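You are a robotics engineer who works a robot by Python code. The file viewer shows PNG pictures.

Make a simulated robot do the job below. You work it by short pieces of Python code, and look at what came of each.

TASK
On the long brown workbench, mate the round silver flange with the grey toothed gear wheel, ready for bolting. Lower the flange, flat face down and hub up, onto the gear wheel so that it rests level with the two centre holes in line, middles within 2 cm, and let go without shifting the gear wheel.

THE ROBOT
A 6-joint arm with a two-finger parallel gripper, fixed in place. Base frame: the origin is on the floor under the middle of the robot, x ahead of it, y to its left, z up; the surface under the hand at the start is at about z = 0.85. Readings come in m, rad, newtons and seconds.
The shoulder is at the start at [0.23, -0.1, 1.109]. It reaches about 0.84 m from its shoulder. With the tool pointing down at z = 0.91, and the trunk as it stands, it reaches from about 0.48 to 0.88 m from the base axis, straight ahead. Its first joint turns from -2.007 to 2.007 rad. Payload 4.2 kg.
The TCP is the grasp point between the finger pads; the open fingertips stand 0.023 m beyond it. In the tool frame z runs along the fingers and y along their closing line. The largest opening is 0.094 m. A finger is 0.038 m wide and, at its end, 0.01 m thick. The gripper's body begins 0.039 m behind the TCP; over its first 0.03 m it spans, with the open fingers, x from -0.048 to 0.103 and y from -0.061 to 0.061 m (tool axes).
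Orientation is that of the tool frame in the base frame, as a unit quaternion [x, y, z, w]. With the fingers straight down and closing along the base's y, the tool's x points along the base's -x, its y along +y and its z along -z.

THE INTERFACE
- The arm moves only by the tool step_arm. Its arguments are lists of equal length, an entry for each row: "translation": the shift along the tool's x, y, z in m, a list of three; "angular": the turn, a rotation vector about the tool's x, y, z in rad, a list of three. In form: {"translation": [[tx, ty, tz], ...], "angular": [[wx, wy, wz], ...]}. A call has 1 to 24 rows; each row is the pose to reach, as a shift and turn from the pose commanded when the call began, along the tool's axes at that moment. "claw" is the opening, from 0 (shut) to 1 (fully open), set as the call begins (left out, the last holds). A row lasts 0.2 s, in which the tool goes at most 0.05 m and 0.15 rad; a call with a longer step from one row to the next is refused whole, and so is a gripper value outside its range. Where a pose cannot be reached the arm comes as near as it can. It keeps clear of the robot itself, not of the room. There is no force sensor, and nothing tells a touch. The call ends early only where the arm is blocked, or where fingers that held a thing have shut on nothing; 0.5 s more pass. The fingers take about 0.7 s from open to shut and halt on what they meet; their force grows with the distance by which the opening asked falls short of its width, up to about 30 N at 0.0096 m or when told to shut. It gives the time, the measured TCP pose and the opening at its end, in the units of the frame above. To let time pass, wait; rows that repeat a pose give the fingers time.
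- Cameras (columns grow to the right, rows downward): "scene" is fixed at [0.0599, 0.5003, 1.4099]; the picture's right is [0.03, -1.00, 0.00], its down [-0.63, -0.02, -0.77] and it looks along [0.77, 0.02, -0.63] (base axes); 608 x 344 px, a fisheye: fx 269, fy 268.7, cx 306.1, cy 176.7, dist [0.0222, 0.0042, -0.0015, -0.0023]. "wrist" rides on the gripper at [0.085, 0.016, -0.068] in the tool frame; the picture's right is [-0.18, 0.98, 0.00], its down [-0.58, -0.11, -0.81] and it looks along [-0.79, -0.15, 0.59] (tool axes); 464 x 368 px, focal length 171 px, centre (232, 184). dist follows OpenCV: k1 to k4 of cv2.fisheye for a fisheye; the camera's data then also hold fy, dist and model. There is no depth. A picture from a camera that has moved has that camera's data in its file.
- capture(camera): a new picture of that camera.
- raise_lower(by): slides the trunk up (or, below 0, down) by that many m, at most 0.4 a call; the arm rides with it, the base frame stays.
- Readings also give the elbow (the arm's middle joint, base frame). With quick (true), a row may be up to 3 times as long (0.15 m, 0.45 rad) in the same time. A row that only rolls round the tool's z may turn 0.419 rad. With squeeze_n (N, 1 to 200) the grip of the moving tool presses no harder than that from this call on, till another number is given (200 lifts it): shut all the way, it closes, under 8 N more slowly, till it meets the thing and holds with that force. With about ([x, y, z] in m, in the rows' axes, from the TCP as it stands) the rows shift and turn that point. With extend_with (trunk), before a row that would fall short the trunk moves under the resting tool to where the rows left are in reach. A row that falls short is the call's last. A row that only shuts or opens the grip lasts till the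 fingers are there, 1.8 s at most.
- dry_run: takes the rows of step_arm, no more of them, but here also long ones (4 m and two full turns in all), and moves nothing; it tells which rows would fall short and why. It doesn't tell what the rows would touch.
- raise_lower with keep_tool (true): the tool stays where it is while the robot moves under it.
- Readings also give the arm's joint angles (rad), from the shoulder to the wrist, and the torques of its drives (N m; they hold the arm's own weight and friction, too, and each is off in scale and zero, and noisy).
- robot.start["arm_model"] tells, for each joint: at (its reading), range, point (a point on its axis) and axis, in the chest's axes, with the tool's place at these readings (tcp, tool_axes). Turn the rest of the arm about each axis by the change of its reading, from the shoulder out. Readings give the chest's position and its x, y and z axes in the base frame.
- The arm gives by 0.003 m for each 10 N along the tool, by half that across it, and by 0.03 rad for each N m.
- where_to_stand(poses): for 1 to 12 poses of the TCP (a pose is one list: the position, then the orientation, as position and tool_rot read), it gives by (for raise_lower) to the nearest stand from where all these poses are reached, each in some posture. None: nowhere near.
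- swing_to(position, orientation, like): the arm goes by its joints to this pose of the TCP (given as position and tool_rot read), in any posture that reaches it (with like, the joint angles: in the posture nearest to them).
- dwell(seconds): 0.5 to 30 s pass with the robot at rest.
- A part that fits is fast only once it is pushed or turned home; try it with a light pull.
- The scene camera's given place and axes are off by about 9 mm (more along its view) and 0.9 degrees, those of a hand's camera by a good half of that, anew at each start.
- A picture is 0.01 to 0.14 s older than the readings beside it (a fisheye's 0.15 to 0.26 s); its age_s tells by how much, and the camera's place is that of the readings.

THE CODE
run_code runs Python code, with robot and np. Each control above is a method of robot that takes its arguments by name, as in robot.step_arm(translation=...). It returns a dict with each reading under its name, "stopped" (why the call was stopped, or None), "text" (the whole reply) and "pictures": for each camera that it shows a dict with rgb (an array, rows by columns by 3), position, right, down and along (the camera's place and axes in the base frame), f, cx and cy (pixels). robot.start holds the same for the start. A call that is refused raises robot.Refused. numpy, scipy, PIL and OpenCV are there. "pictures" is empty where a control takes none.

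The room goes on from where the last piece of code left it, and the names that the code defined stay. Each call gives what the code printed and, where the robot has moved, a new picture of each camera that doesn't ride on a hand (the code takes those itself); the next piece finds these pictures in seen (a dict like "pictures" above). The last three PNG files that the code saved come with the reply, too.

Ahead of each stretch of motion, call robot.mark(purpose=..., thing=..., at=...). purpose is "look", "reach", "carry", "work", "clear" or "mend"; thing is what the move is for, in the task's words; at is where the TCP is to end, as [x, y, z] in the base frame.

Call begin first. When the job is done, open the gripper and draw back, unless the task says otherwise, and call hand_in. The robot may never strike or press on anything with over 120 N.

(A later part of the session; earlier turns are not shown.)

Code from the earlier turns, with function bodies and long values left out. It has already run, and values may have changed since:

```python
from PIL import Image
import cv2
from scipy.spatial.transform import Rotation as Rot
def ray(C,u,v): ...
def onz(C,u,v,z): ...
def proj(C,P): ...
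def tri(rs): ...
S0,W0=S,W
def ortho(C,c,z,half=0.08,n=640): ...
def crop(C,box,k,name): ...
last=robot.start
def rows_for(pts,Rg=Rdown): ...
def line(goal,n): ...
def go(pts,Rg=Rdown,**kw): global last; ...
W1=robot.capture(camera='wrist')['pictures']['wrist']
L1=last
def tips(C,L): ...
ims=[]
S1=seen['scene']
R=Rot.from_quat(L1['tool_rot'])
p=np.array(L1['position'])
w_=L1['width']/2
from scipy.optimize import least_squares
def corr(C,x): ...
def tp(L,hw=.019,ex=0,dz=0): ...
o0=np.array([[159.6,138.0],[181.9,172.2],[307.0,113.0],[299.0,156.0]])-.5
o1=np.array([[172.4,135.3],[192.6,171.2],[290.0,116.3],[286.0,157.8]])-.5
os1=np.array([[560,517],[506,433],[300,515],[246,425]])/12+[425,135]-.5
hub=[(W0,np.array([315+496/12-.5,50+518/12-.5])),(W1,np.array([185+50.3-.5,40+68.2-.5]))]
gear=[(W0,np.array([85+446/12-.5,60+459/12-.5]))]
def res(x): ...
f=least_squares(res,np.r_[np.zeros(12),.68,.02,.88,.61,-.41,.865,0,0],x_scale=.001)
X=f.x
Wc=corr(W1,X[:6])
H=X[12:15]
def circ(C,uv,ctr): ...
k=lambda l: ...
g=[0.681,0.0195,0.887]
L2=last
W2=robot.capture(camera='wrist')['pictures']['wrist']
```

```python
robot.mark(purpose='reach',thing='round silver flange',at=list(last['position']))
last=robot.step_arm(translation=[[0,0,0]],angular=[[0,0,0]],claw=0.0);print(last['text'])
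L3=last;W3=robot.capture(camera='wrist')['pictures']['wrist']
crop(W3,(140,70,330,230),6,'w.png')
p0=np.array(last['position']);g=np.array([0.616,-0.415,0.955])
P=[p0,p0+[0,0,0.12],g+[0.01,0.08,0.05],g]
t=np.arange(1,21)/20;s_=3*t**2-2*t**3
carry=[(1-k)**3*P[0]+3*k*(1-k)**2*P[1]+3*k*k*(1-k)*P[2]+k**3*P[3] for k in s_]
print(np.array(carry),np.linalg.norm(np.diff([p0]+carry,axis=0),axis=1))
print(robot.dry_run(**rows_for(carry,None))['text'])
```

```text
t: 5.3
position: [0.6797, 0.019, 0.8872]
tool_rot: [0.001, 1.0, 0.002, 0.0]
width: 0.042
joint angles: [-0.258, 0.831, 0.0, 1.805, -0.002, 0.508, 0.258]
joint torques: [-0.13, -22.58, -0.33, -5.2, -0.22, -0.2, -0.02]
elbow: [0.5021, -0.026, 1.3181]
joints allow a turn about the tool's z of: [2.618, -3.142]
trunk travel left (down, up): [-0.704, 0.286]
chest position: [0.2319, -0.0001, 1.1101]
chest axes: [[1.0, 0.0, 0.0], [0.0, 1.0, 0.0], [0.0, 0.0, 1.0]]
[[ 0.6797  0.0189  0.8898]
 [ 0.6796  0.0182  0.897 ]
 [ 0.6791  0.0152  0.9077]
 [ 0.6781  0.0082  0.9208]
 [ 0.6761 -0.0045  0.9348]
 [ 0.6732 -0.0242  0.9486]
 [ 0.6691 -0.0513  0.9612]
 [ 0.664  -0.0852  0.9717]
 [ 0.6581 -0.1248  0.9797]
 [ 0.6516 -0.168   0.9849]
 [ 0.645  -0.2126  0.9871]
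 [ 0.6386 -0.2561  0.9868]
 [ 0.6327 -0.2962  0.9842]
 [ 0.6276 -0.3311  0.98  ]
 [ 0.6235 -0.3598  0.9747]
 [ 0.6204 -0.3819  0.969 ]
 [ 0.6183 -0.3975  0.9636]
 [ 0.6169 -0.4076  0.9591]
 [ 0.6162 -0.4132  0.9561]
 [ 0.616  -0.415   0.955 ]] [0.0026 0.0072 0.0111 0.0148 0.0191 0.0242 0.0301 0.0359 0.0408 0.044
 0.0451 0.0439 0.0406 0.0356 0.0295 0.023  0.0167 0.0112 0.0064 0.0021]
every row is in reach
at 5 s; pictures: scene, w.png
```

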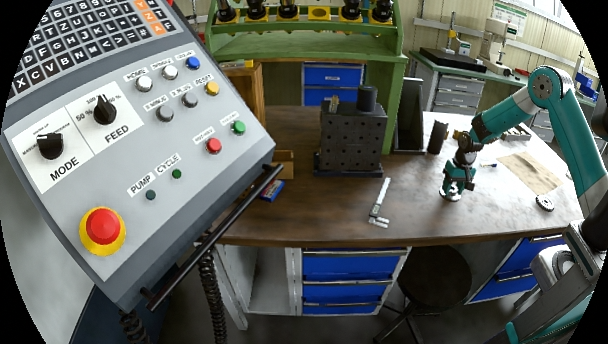

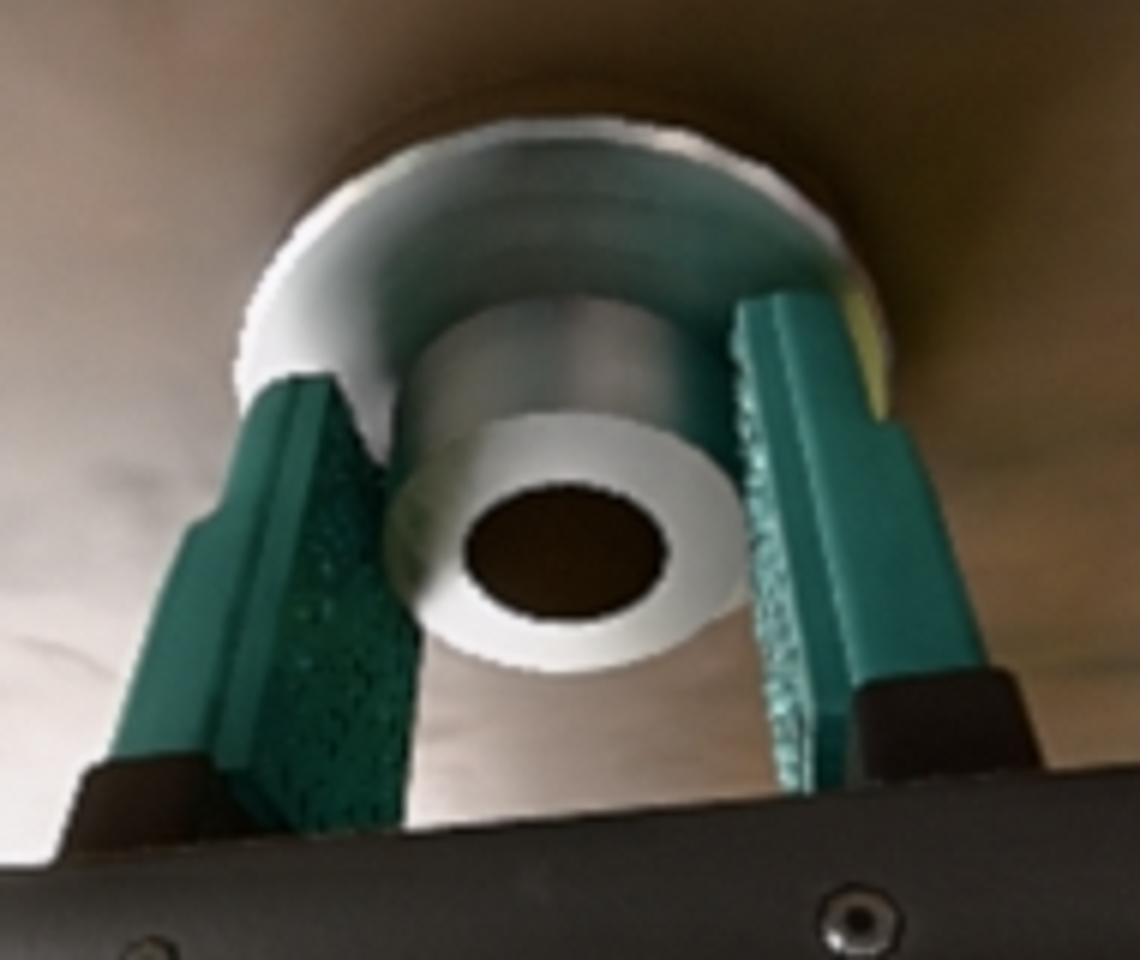

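```python
g=np.array([0.622,-0.400,0.975])
P=[p0,p0+[0,0,0.12],g+[0.015,0.09,0.035],g]
t=np.arange(1,20)/19;s_=3*t**2-2*t**3
carry=[(1-k)**3*P[0]+3*k*(1-k)**2*P[1]+3*k*k*(1-k)*P[2]+k**3*P[3] for k in s_]
robot.mark(purpose='carry',thing='round silver flange',at=g.tolist())
go(carry,Rg=None)
L4=last;W4=robot.capture(camera='wrist')['pictures']['wrist']
crop(W4,(140,20,330,210),6,'w.png')
Image.fromarray(np.hstack([ortho(corr(C,X[:6]),(0.616,-0.415),0.866,0.06,600) for C in (W0,W4)])).save('b.png')
```

```text
t: 7.0
position: [0.6693, -0.0428, 0.9593]
tool_rot: [0.0, 1.0, 0.001, 0.001]
width: 0.0001
joint angles: [-0.129, 0.63, 0.0, 1.899, 0.0, 0.609, 0.127]
joint torques: [-0.53, -20.21, -0.5, -6.41, 0.12, -0.06, 0.05]
elbow: [0.4635, -0.0706, 1.3686]
joints allow a turn about the tool's z of: [2.793, -3.142]
trunk travel left (down, up): [-0.704, 0.286]
chest position: [0.2319, -0.0001, 1.1101]
chest axes: [[1.0, 0.0002, -0.0001], [-0.0002, 1.0, 0.0], [0.0001, 0.0, 1.0]]
stopped in row 7: the held thing left the tool; the commanded pose is now the measured one
at 7 s; pictures: scene, w.png, b.png
```

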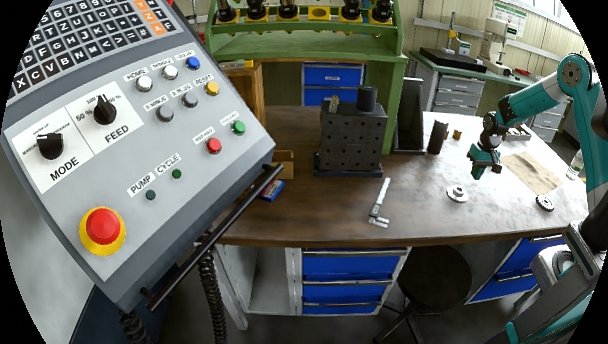

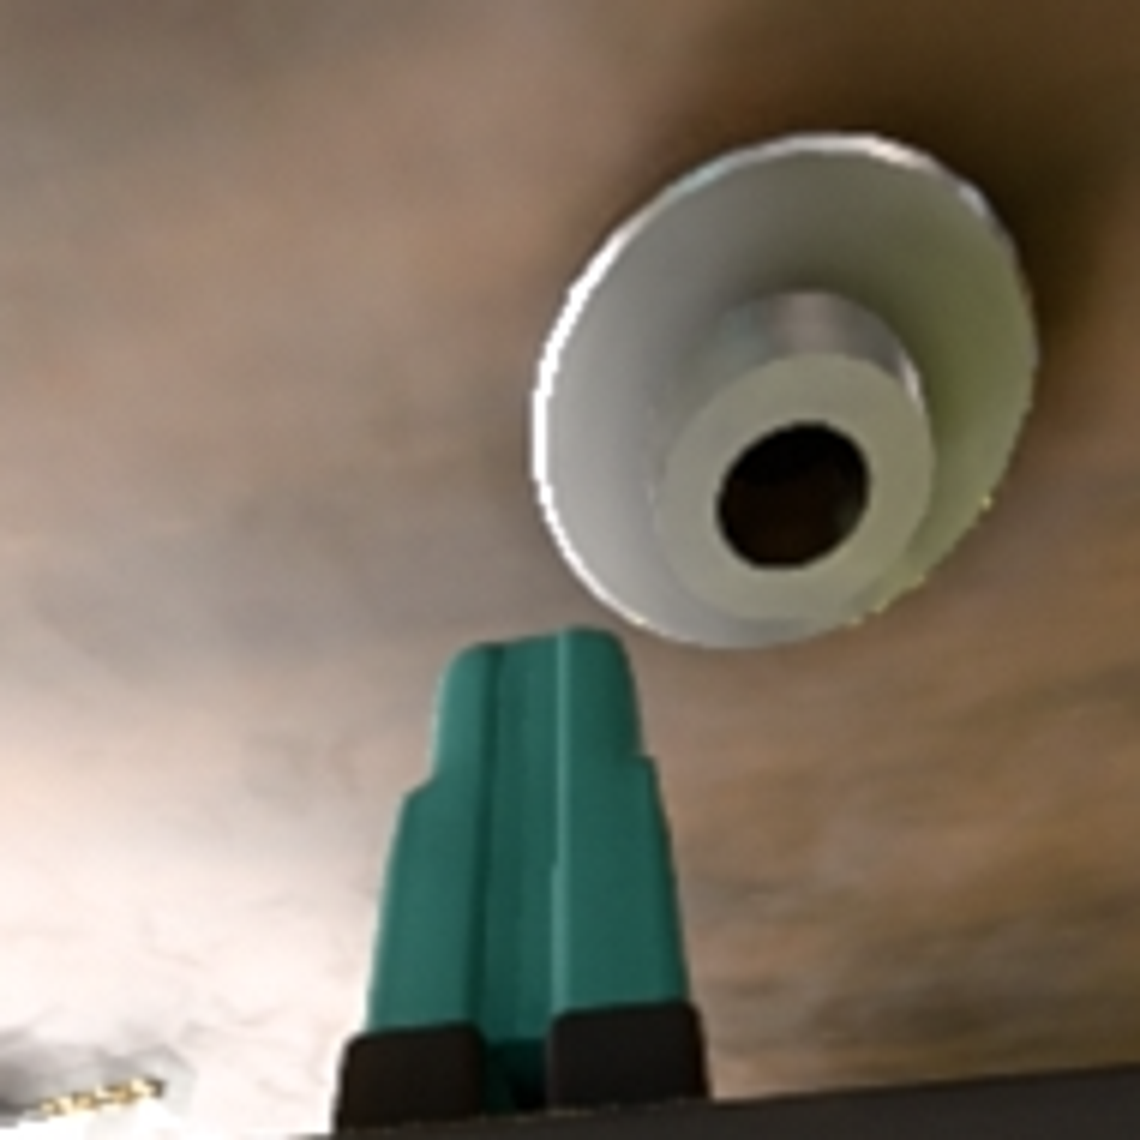

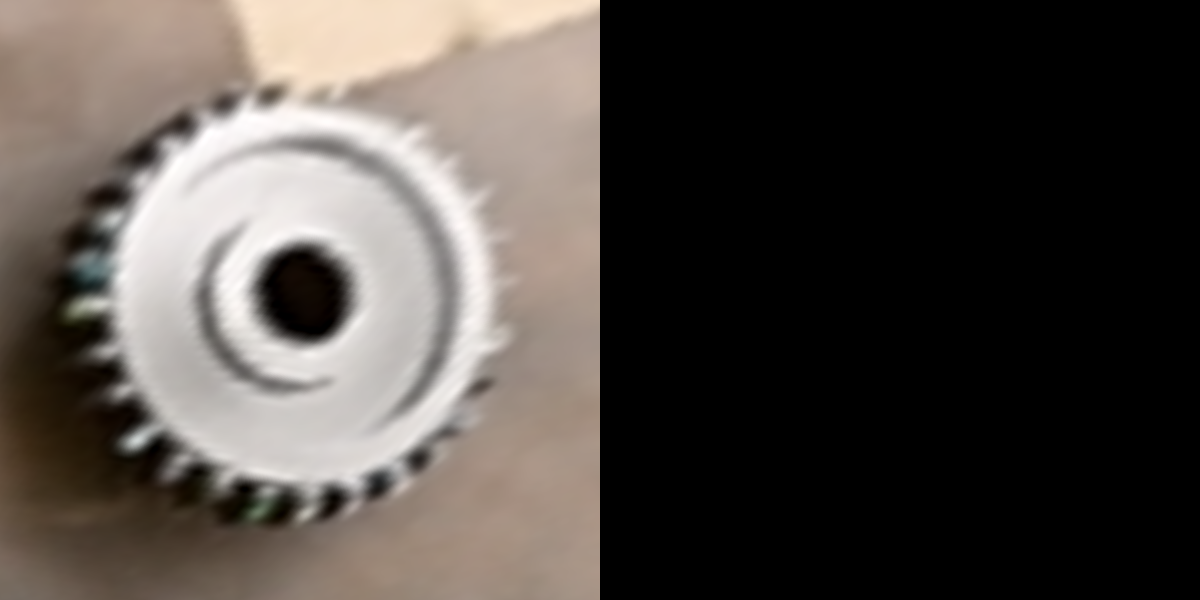

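```python
k1=lambda l:np.array(l)/10+[185,40]-.5
k2=lambda l:np.array(l)/6+[140,70]-.5
k4=lambda l:np.array(l)/6+[140,20]-.5
def holepts(C,c0,rmax=22):
    g=cv2.cvtColor(C['rgb'],cv2.COLOR_RGB2GRAY).astype(np.float32);out=[]
    for a in np.linspace(0,2*np.pi,24,endpoint=False):
        r=np.arange(0,rmax,.1);u=(c0[0]+r*np.cos(a)).astype(np.float32);v=(c0[1]+r*np.sin(a)).astype(np.float32)
        p=cv2.remap(g,u[None],v[None],cv2.INTER_LINEAR)[0];i=np.argmax(p>70);hi=p[min(i+20,len(p)-1)];i=np.argmax(p>(hi+15)/2)
        out.append([u[i],v[i]])
    return np.array(out,float)
obs=[(W0,0,'hole',holepts(W0,hub[0][1],12)),(W1,0,'hole',holepts(W1,hub[1][1])),(W2,0,'hole',holepts(W2,k2([556,552]))),(W3,1,'hole',holepts(W3,k2([566,552]))),(W4,2,'hole',holepts(W4,k4([793,496]))),
(W1,0,'top',k1([[510,460],[288,670],[720,660],[500,872]])),(W2,0,'top',k2([[555,411],[440,443],[680,447],[555,673],[739,550],[450,650]])),(W4,2,'top',k4([[820,353],[934,470],[655,510]])),
(W1,0,'base',k1([[510,357],[296,530],[712,530],[360,415],[650,415]])),(W2,0,'base',k2([[560,293],[440,328],[390,395],[680,335],[728,400]])),
(W1,0,'disc',k1([[500,913],[108,510],[892,510],[500,120],[220,800],[780,795]])),(W2,0,'disc',k2([[560,117],[228,360],[880,380],[300,555],[820,540],[330,183],[790,190]])),(W4,2,'disc',k4([[830,132],[531,420],[1037,360],[740,649]]))]
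o3=k2([[335,374],[741,300]])
names=['hole','top','base','disc']
def res2(x):
    a=x[:6];r=[res(x[:20])];ctr=[x[12:14],x[20:22],x[22:24]]
    zz=dict(hole=x[14],top=x[14],base=x[24],disc=x[25]);rr=dict(zip(names,x[26:30]))
    for C,i,n,uv in obs:
        D=corr(C,a);Pp=np.array([onz(D,u,v,zz[n]) for u,v in uv]);dist=np.linalg.norm(Pp-D['position'],axis=1)
        r.append((np.linalg.norm(Pp[:,:2]-ctr[i],axis=1)-rr[n])/(dist/171*.7))
    return np.concatenate(r)
f2=least_squares(res2,np.r_[X,.681,.02,.665,-.005,.86,.859,.011,.021,.021,.04],x_scale=.001)
X2=f2.x;print(X2[:6],X2[12:20],X2[20:],sep='\n');print(np.sqrt(np.diag(np.linalg.inv(f2.jac.T@f2.jac)))[12:])
crop(seen['scene'],(430,170,490,215),16,'a.png')
```

```text
[ 0.0003  0.0056  0.0031  0.0061  0.0052 -0.0043]
[ 0.6812  0.0193  0.8791  0.6185 -0.4163  0.8664 -0.0011  0.0002]
[ 0.6812  0.0205  0.6757 -0.007   0.8612  0.8607  0.0112  0.0204  0.0212
  0.0391]
[0.0006 0.0002 0.0009 0.0033 0.0059 0.0078 0.0002 0.0007 0.0006 0.0002
 0.0005 0.0003 0.0013 0.001  0.0001 0.0002 0.0004 0.0003]
at 7 s; pictures: a.png
```

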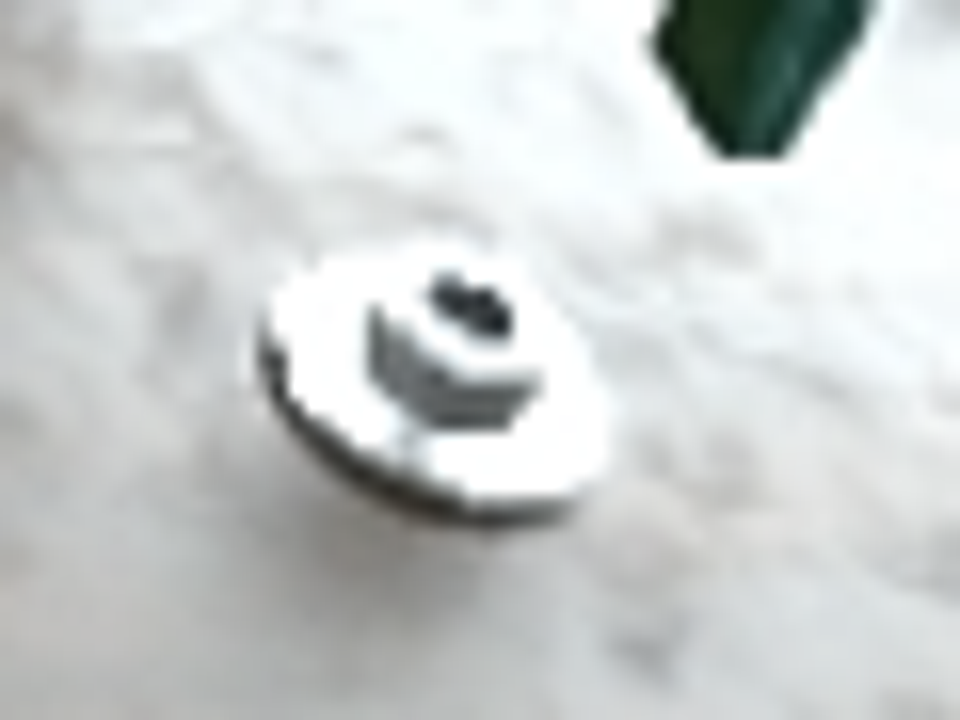

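```python
A=X2[:6]
o,d=ray(corr(W1,A),*k1([505,648]));print('bore bottom',o+d*(0.6812+0.011-o[0])/d[0])
def bez(P,n):
    t=np.arange(1,n+1)/n;s_=3*t**2-2*t**3
    return [(1-k)**3*P[0]+3*k*(1-k)**2*P[1]+3*k*k*(1-k)*P[2]+k**3*P[3] for k in s_]
p0=np.array(last['position']);g=np.array([0.6762,-0.007,0.8850])
robot.mark(purpose='mend',thing='round silver flange',at=g.tolist())
go(bez([p0,p0+[0.004,0.025,0],g+[0,0,0.07],g],10),claw=0.75)
L5=last;W5=robot.capture(camera='wrist')['pictures']['wrist']
crop(W5,(140,70,330,230),6,'w.png')
def fithole(C,c0,r=0.0112,z0=.88):
    uv=holepts(C,c0);D=corr(C,A)
    q=least_squares(lambda y:[np.linalg.norm(onz(D,u,v,y[2])[:2]-y[:2])-r for u,v in uv],np.r_[onz(D,*c0,z0)],x_scale=.001,gtol=1e-14)
    return q.x,uv.mean(0)
print(fithole(W2,k2([556,552])),fithole(W3,k2([566,552])),fithole(W5,k2([562,562])))
```

```text
bore bottom [0.6922 0.018  0.8514]
t: 9.5
position: [0.6766, -0.0081, 0.8862]
tool_rot: [0.0, 1.0, 0.0, 0.0]
width: 0.0702
joint angles: [-0.204, 0.82, 0.0, 1.84, 0.002, 0.48, 0.202]
joint torques: [-0.04, -23.03, -0.44, -5.26, -0.02, -0.2, -0.07]
elbow: [0.5018, -0.04, 1.3228]
joints allow a turn about the tool's z of: [2.793, -3.142]
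trunk travel left (down, up): [-0.704, 0.286]
chest position: [0.2319, -0.0002, 1.1101]
chest axes: [[1.0, 0.0, -0.0001], [0.0, 1.0, 0.0001], [0.0001, -0.0001, 1.0]]
(array([0.6818, 0.0192, 0.8784]), array([232.196 , 161.5833])) (array([0.6817, 0.0204, 0.8786]), array([233.8591, 161.592 ])) (array([ 0.677 , -0.0071,  0.878 ]), array([232.8676, 161.2233]))
at 10 s; pictures: scene, w.png
```

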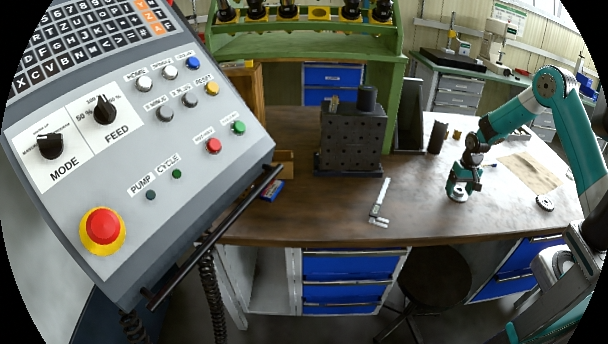

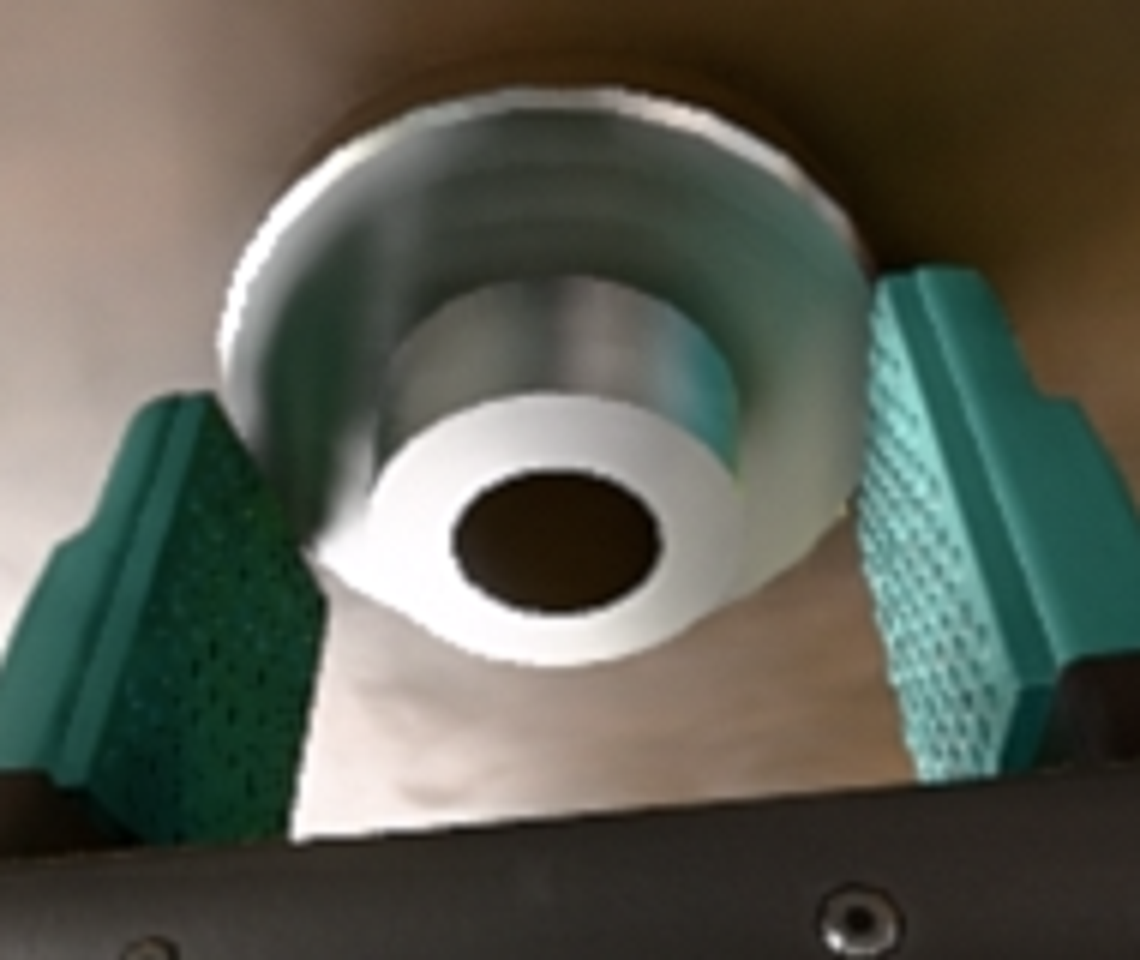

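```python
def inhand(L,C,c0=(233.5,161.5)):
    q,m=fithole(C,np.array(c0),z0=L['position'][2]-.008);return q-np.array(L['position']),m
p0=np.array(last['position'])
robot.mark(purpose='mend',thing='round silver flange',at=(p0+[0,0,-.0015]).tolist())
last=robot.step_arm(translation=[[0,0,.0015]]*4,angular=[[0,0,0]]*4,claw=0.0,squeeze_n=200);print(last['text'])
L6=last;W6=robot.capture(camera='wrist')['pictures']['wrist'];print(inhand(L6,W6))
crop(W6,(140,70,330,230),6,'a.png')
if 0.036<last['width']<0.046:
    robot.mark(purpose='carry',thing='round silver flange',at=(np.array(last['position'])+[0,0,.008]).tolist())
    last=robot.step_arm(translation=[[0,0,-z] for z in (.001,.003,.006,.008)],angular=[[0,0,0]]*4);print(last['text'])
    import time
    for i in range(3):
        r=robot.capture(camera='wrist');W7=r['pictures']['wrist'];print(r.get('t'),r.get('width'),inhand(last,W7))
    L7=last
    crop(W7,(140,70,330,230),6,'w.png')
```

```text
t: 10.4
position: [0.6767, -0.0081, 0.8862]
tool_rot: [0.0, 1.0, 0.001, 0.001]
width: 0.0414
joint angles: [-0.204, 0.822, 0.0, 1.84, 0.002, 0.48, 0.202]
joint torques: [-0.11, -21.21, -0.37, -4.84, -0.06, -0.2, 0.01]
elbow: [0.5032, -0.0452, 1.3228]
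joints allow a turn about the tool's z of: [2.793, -3.142]
trunk travel left (down, up): [-0.704, 0.286]
chest position: [0.2318, -0.0002, 1.1102]
chest axes: [[1.0, 0.0, 0.0], [0.0, 1.0, 0.0], [0.0, 0.0, 1.0]]
(array([-0.0003,  0.0012, -0.0074]), array([233.17  , 160.6755]))
t: 11.7
position: [0.6773, -0.0069, 0.8923]
tool_rot: [0.0, 1.0, 0.001, 0.001]
width: 0.0414
joint angles: [-0.206, 0.806, 0.0, 1.841, 0.002, 0.492, 0.204]
joint torques: [-0.52, -23.45, -0.51, -5.88, 0.07, -0.07, 0.05]
elbow: [0.5013, -0.0448, 1.3253]
joints allow a turn about the tool's z of: [2.793, -3.142]
trunk travel left (down, up): [-0.704, 0.286]
chest position: [0.2319, -0.0001, 1.1101]
chest axes: [[1.0, 0.0, -0.0001], [0.0, 1.0, 0.0], [0.0001, 0.0, 1.0]]
None None (array([-0.0019,  0.0009, -0.0069]), array([233.1756, 160.6776]))
None None (array([-0.0019,  0.0009, -0.0069]), array([233.1738, 160.6846]))
None None (array([-0.0019,  0.0009, -0.0069]), array([233.1786, 160.6806]))
at 12 s; pictures: scene, a.png, w.png
```

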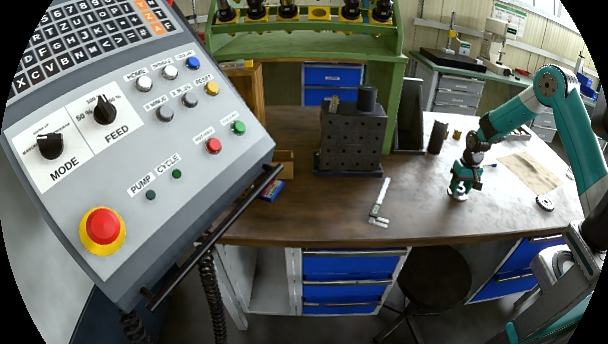

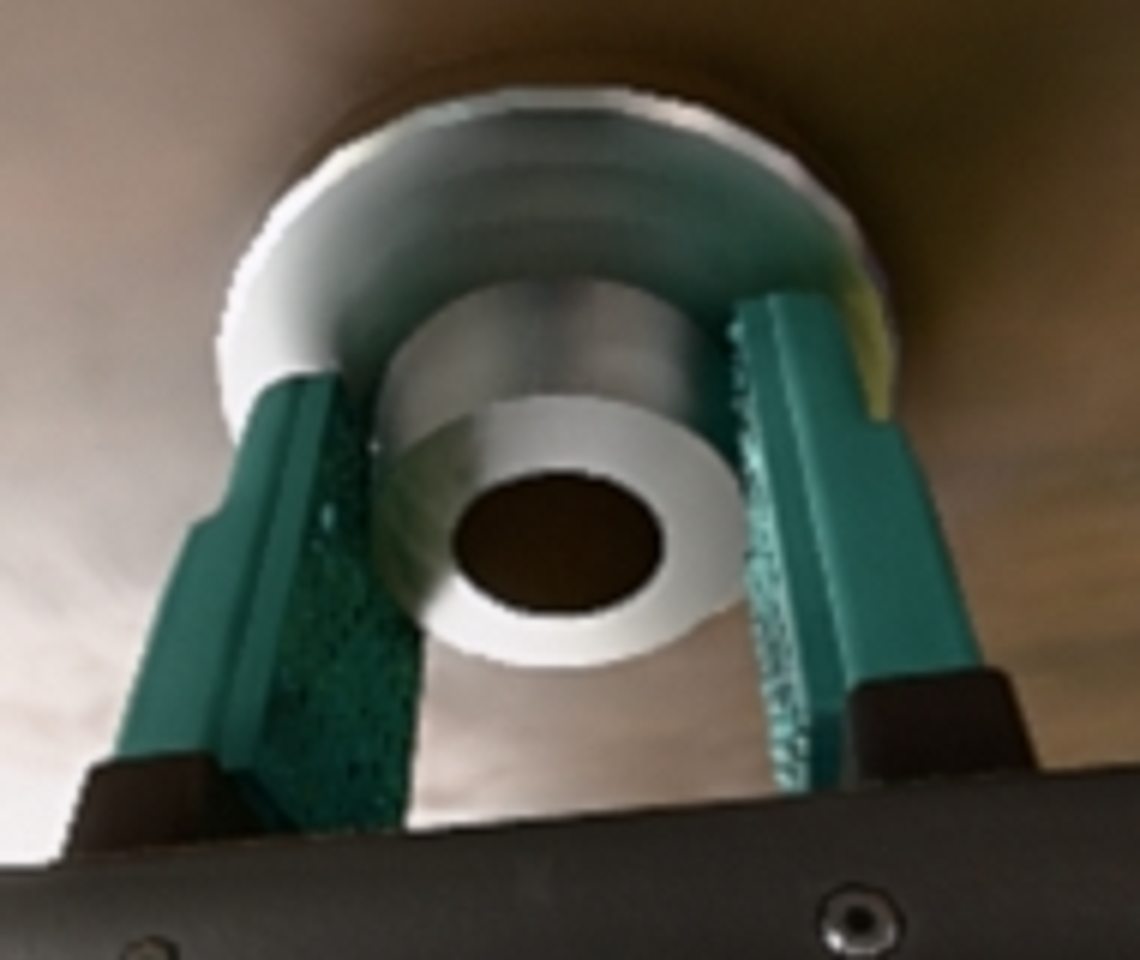

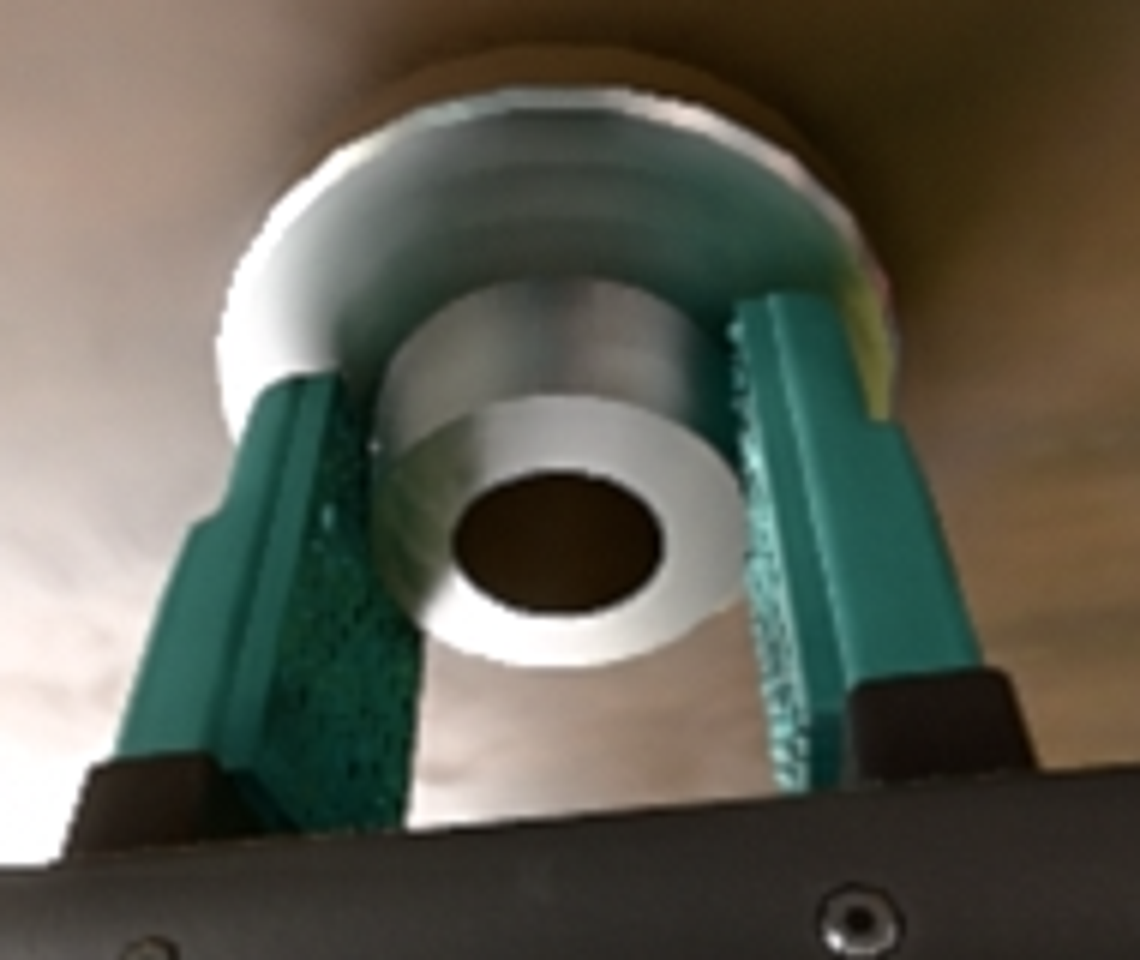

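```python
p0=np.array(last['position']);g=np.array([0.627,-0.338,0.928])
pts=bez([p0,p0+[-0.005,-0.04,0.03],g+[0.015,0.10,0],g],20)
print(np.linalg.norm(np.diff([p0]+pts,axis=0),axis=1).max())
robot.mark(purpose='carry',thing='round silver flange',at=g.tolist())
go(pts,Rg=None)
L8=last;W8=robot.capture(camera='wrist')['pictures']['wrist']
crop(W8,(60,50,310,230),5,'w.png')
if last['width']>.03:print(inhand(last,W8))
Image.fromarray(np.hstack([ortho(corr(C,A),(0.618,-0.416),0.866,0.06,600) for C in (W0,W8)])).save('b.png')
```

```text
0.030101486065638106
t: 16.0
position: [0.6291, -0.3391, 0.9282]
tool_rot: [0.0, 1.0, 0.001, 0.001]
width: 0.0414
joint angles: [0.541, 0.735, 0.0, 1.824, 0.0, 0.581, -0.541]
joint torques: [-0.3, -22.73, -0.52, -6.46, 0.1, -0.11, 0.0]
elbow: [0.4544, -0.2357, 1.3468]
joints allow a turn about the tool's z of: [3.491, -2.443]
trunk travel left (down, up): [-0.704, 0.286]
chest position: [0.2319, -0.0003, 1.1101]
chest axes: [[1.0, 0.0, -0.0001], [0.0, 1.0, 0.0001], [0.0001, -0.0001, 1.0]]
(array([-0.0761,  0.0071,  0.0714]), array([235.0054, 158.0421]))
at 16 s; pictures: scene, w.png, b.png
```

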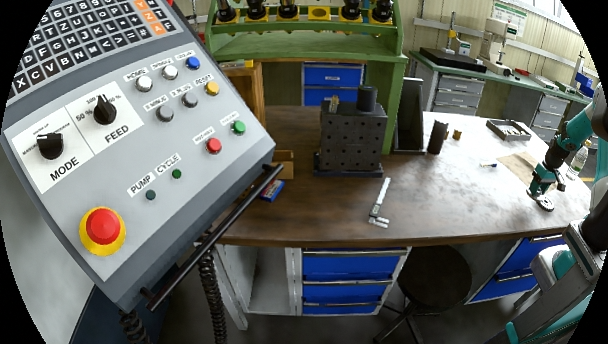

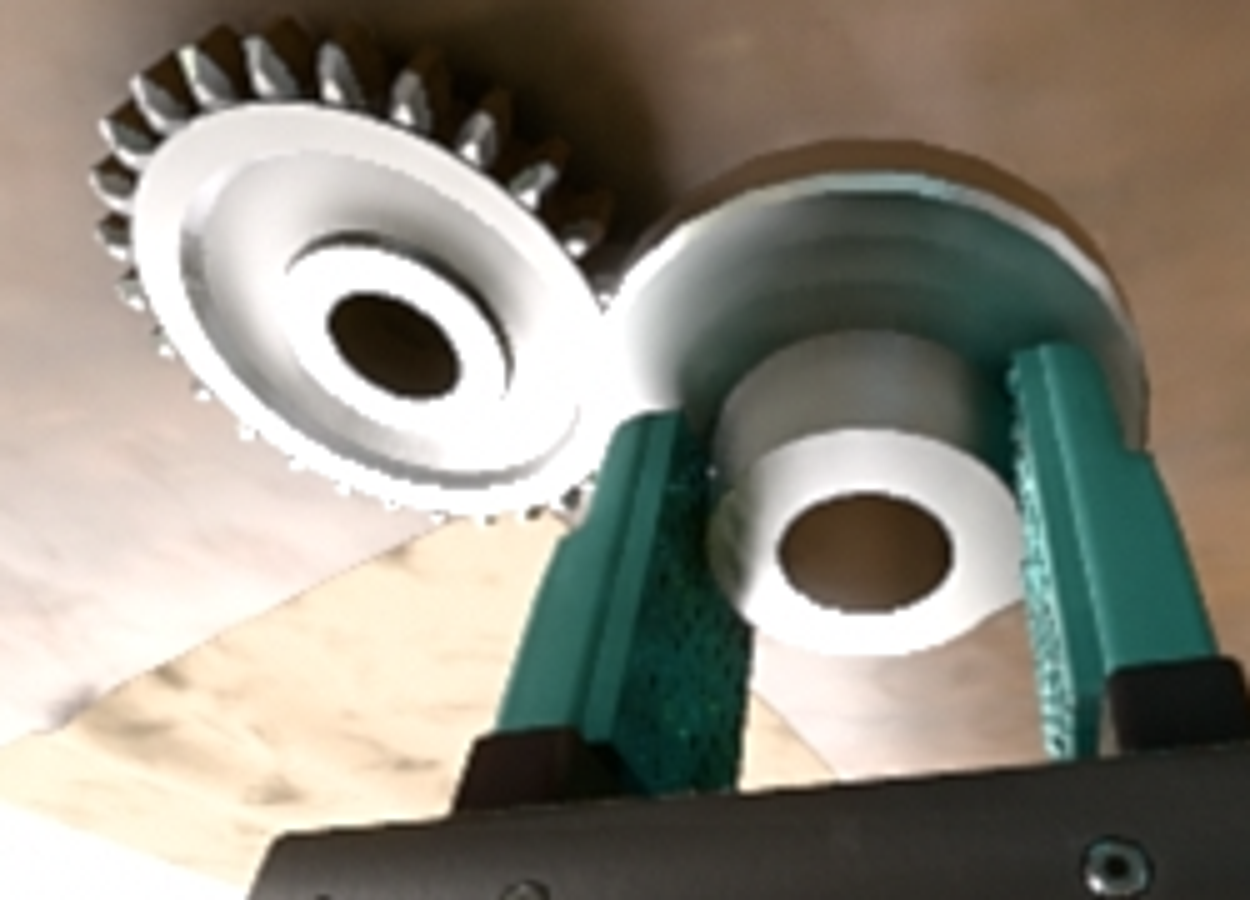

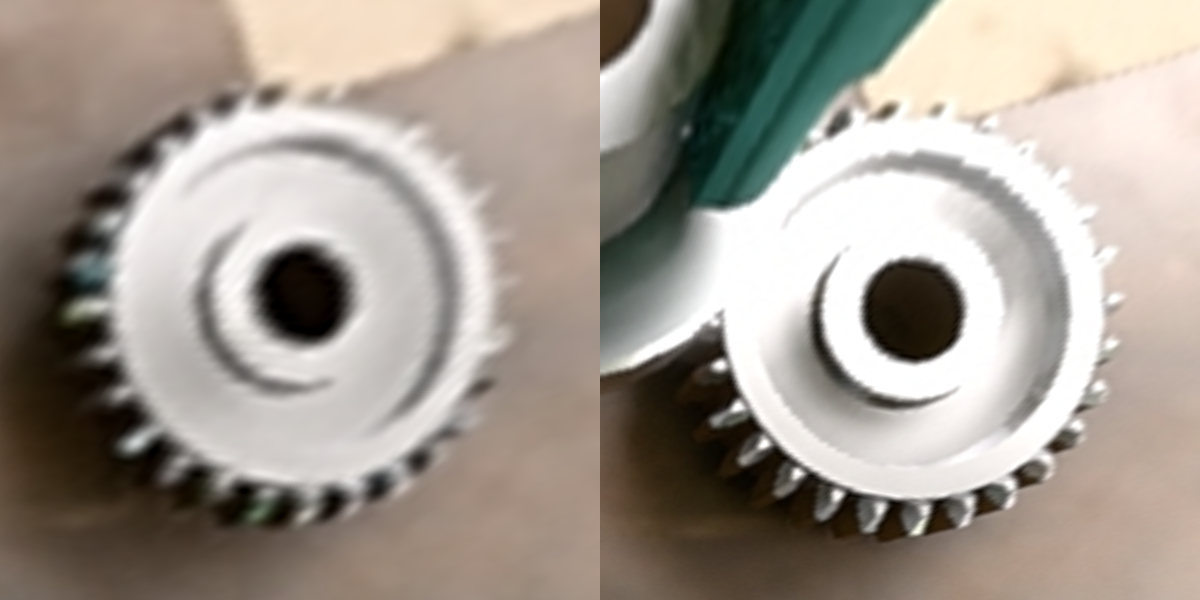

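```python
def holepts(C,c0,rmax=24):
    g=cv2.cvtColor(C['rgb'],cv2.COLOR_RGB2GRAY).astype(np.float32);out=[]
    for a in np.linspace(0,2*np.pi,24,endpoint=False):
        r=np.arange(0,rmax,.1);u=(c0[0]+r*np.cos(a)).astype(np.float32);v=(c0[1]+r*np.sin(a)).astype(np.float32)
        p=cv2.remap(g,u[None],v[None],cv2.INTER_LINEAR)[0];d=p[16:]-p[:-16];j=np.argmax(d>60);i=j+np.argmax(d[j:j+25])+8
        out.append([u[i],v[i]])
    return np.array(out,float)
def ctr(C,c0,z):
    Pp=np.array([onz(corr(C,A),u,v,z)[:2] for u,v in holepts(C,c0)])
    return least_squares(lambda y:np.linalg.norm(Pp-y[:2],axis=1)-y[2],np.r_[Pp.mean(0),.01],gtol=1e-14).x
p0=np.array(last['position'])
F=ctr(W8,(232.5,160),p0[2]-.0073);G=ctr(W8,(60+393/5,50+346/5),.865);print(F,G)
g=np.r_[p0[:2]+G[:2]-F[:2],0.8998];print(g)
assert np.linalg.norm(g[:2]-[.617,-.419])<.005
m=np.r_[g[:2],0.910]
path=[(1-k)**3*p0+3*k*(1-k)**2*(p0+(m-p0)*[.6,.6,0])+3*k*k*(1-k)*np.r_[g[:2],.930]+k**3*m for k in np.linspace(0,1,100)]+list(np.linspace(m,g,20)[1:])
path=np.array(path);sl=np.r_[0,np.cumsum(np.linalg.norm(np.diff(path,axis=0),axis=1))]
t=np.arange(1,15)/14;s_=6*t**2-8*t**3+3*t**4
pts=np.stack([np.interp(s_*sl[-1],sl,path[:,i]) for i in range(3)],1)
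robot.mark(purpose='carry',thing='round silver flange',at=g.tolist())
go(pts,Rg=None)
L9=last;W9=robot.capture(camera='wrist')['pictures']['wrist']
crop(W9,(140,40,330,210),6,'w.png');print(ctr(W9,(232.5,160),last['position'][2]-.0073))
crop(robot.capture(camera='scene')['pictures']['scene'],(515,175,575,220),16,'a.png')
```

```text
[ 0.6255 -0.3375  0.0114] [ 0.6164 -0.4193  0.0104]
[ 0.62   -0.4209  0.8998]
t: 19.0
position: [0.6182, -0.4201, 0.9027]
tool_rot: [0.0, 1.0, 0.001, 0.001]
width: 0.0414
joint angles: [0.691, 0.866, 0.0, 1.642, 0.0, 0.632, -0.691]
joint torques: [-0.61, -24.45, -0.19, -6.37, -0.04, -0.25, 0.05]
elbow: [0.4527, -0.2859, 1.3064]
joints allow a turn about the tool's z of: [3.665, -2.269]
trunk travel left (down, up): [-0.704, 0.286]
chest position: [0.2319, -0.0003, 1.1101]
chest axes: [[1.0, 0.0, -0.0001], [0.0, 1.0, 0.0002], [0.0001, -0.0002, 1.0]]
[ 0.6152 -0.4198  0.0111]
at 19 s; pictures: scene, w.png, a.png
```

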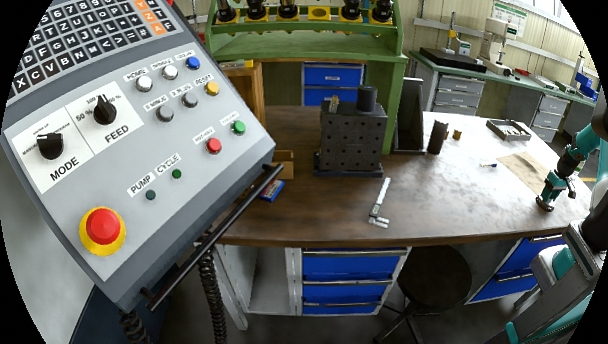

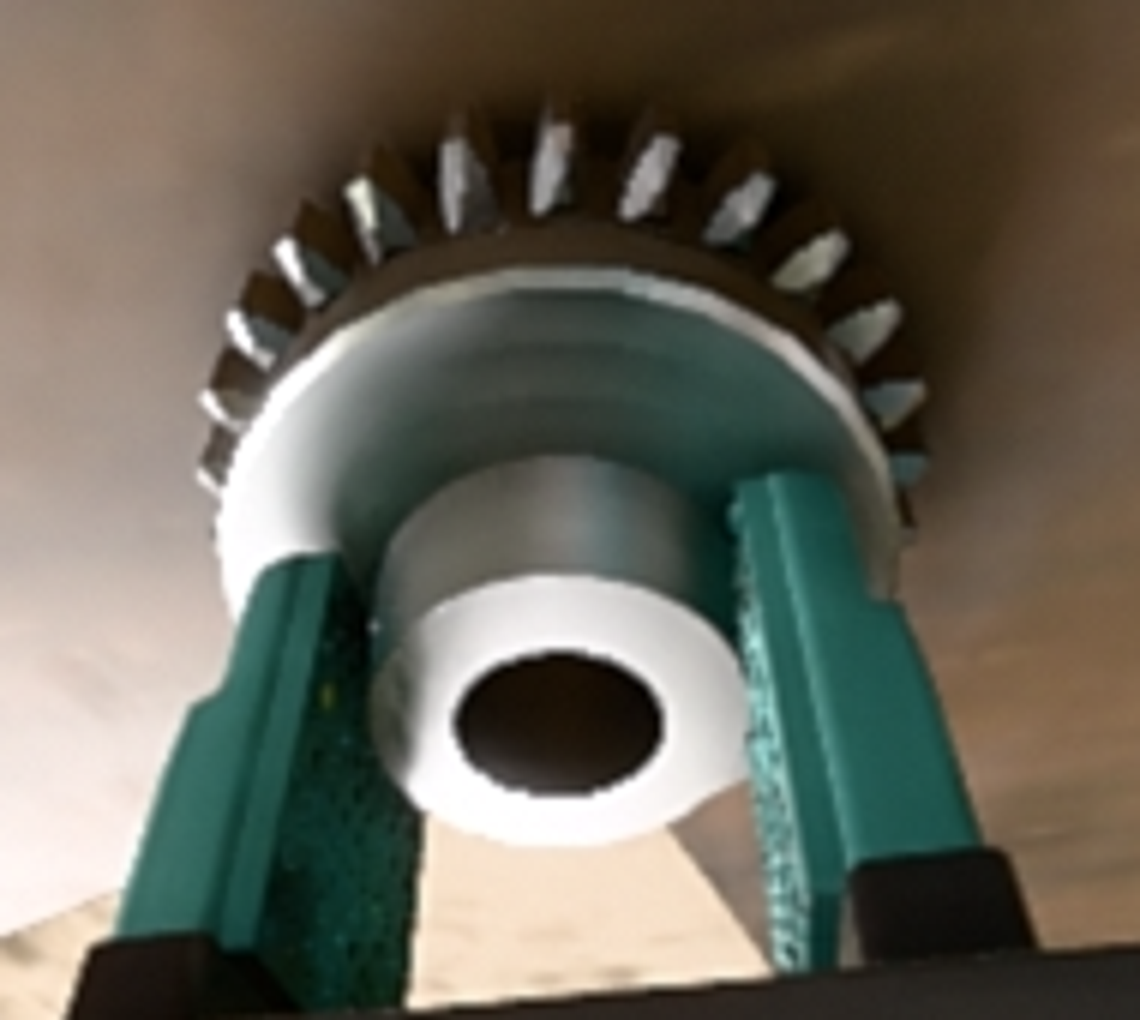

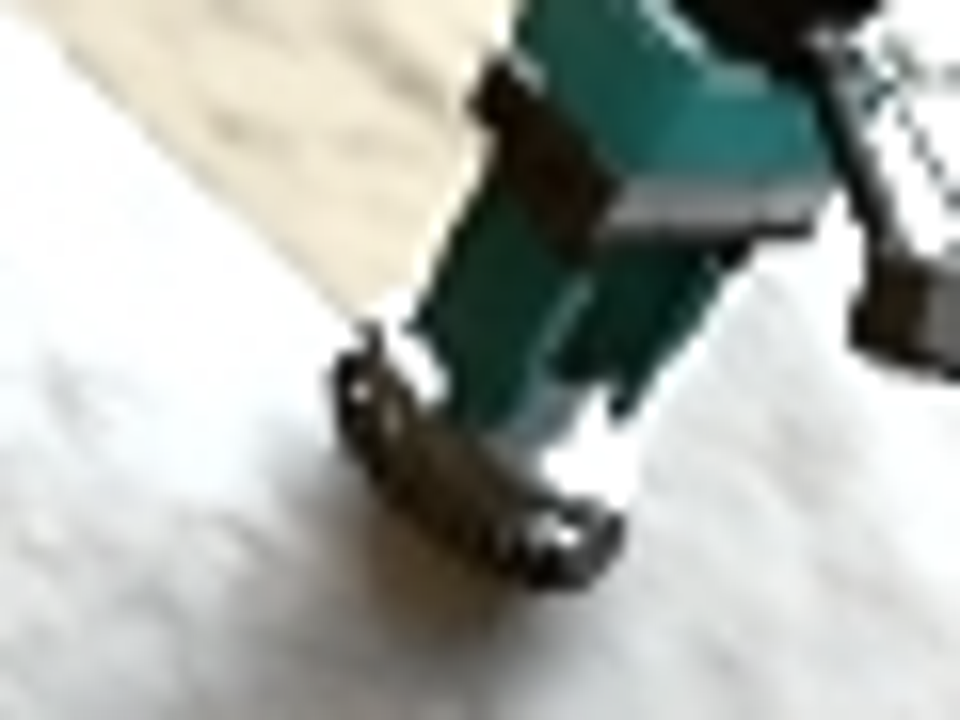

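```python
M=robot.start['arm_model']
def fk(L):
    q=np.array(L['joint angles']);p=np.array(M['tcp'])
    for i in range(6,-1,-1):
        ax=np.array(M['axis'][i]);o=np.array(M['point'][i])
        p=o+Rot.from_rotvec(ax*(q[i]-M['at'][i])).apply(p-o)
    return p+np.array(L['chest position'])
for L in (L2,L5,L6,L7,L8,L9):print(fk(L),L['position'])
robot.mark(purpose='carry',thing='round silver flange',at=[0.618,-0.420,0.901])
last=robot.step_arm(translation=[[0,0,.001],[0,0,.002]],angular=[[0,0,0]]*2);print(last['text']);print(fk(last))
L10=last;W10=robot.capture(camera='wrist')['pictures']['wrist']
crop(W10,(140,40,330,210),6,'w.png')
```

```text
[0.681  0.0184 0.8883] [0.6796, 0.019, 0.8874]
[ 0.6794 -0.008   0.8871] [0.6766, -0.0081, 0.8862]
[ 0.6788 -0.0081  0.8863] [0.6767, -0.0081, 0.8862]
[ 0.6797 -0.0069  0.8933] [0.6773, -0.0069, 0.8923]
[ 0.6288 -0.3386  0.9292] [0.6291, -0.3391, 0.9282]
[ 0.6198 -0.421   0.9036] [0.6182, -0.4201, 0.9027]
t: 19.5
position: [0.6192, -0.4206, 0.9016]
tool_rot: [0.001, 1.0, 0.001, 0.001]
width: 0.0414
joint angles: [0.691, 0.869, 0.0, 1.641, 0.0, 0.63, -0.691]
joint torques: [-0.46, -21.97, -0.43, -6.35, 0.39, -0.29, -0.06]
elbow: [0.4548, -0.2849, 1.3081]
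joints allow a turn about the tool's z of: [3.665, -2.269]
trunk travel left (down, up): [-0.704, 0.286]
chest position: [0.2317, -0.0002, 1.1102]
chest axes: [[1.0, 0.0, 0.0001], [0.0, 1.0, 0.0], [-0.0001, 0.0, 1.0]]
[ 0.6197 -0.421   0.9024]
at 20 s; pictures: scene, w.png
```

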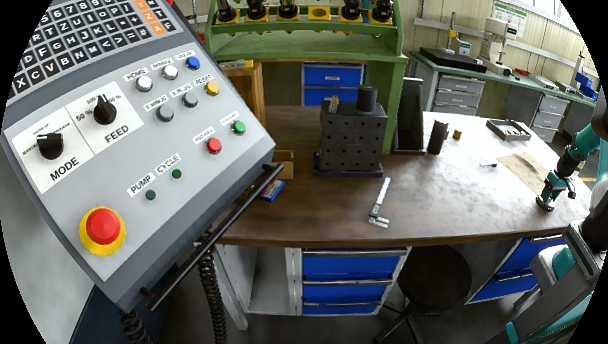

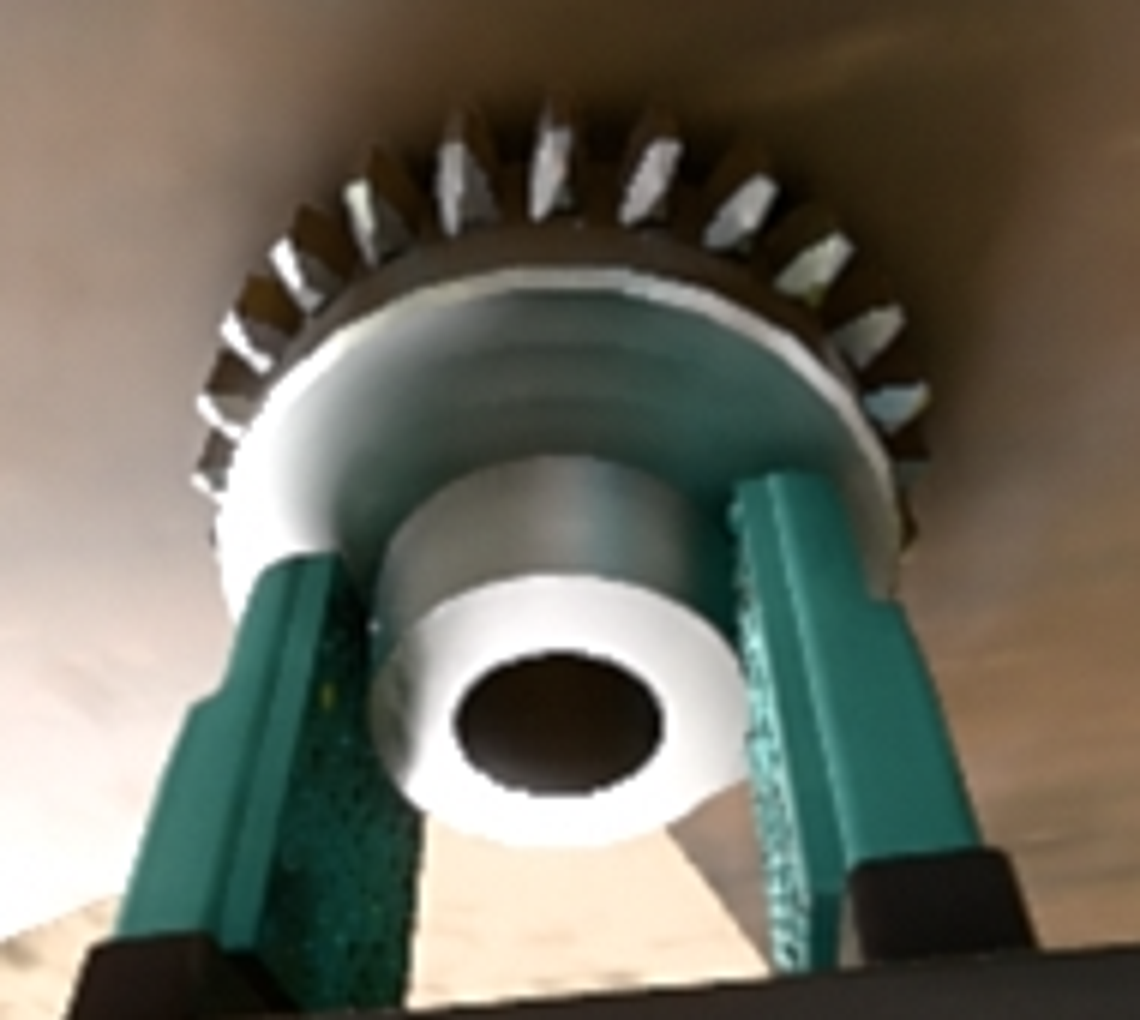

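```python
g=np.array(last['position'])+[0,0,0.13]
robot.mark(purpose='clear',thing='round silver flange',at=g.tolist())
last=robot.step_arm(translation=[[0,0,0]],angular=[[0,0,0]],claw=1.0);print(last['width'])
W11=robot.capture(camera='wrist')['pictures']['wrist']
assert last['width']>.08
go(line(g,7),Rg=None)
W12=robot.capture(camera='wrist')['pictures']['wrist']
crop(W11,(140,40,330,210),5,'w.png')
Image.fromarray(np.hstack([ortho(corr(C,A),(0.6164,-0.4193),0.865,0.06,600) for C in (W8,W12)])).save('b.png')
c0=proj(corr(W12,A),[0.616,-0.4195,0.8945])[0];print(ctr(W12,c0,0.8945),G)
crop(robot.capture(camera='scene')['pictures']['scene'],(515,175,575,220),16,'a.png')
```

```text
0.0941
t: 22.3
position: [0.6194, -0.421, 1.0325]
tool_rot: [0.001, 1.0, 0.0, 0.0]
width: 0.0941
joint angles: [0.688, 0.634, 0.0, 1.595, 0.0, 0.913, -0.689]
joint torques: [-0.12, -22.44, -0.53, -8.13, -0.01, -0.08, -0.09]
elbow: [0.4119, -0.2493, 1.3692]
joints allow a turn about the tool's z of: [3.665, -2.269]
trunk travel left (down, up): [-0.704, 0.286]
chest position: [0.2319, -0.0003, 1.1101]
chest axes: [[1.0, 0.0, -0.0001], [0.0, 1.0, 0.0002], [0.0001, -0.0002, 1.0]]
[ 0.6173 -0.4191  0.0113] [ 0.6164 -0.4193  0.0104]
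at 22 s; pictures: scene, w.png, b.png, a.png
```

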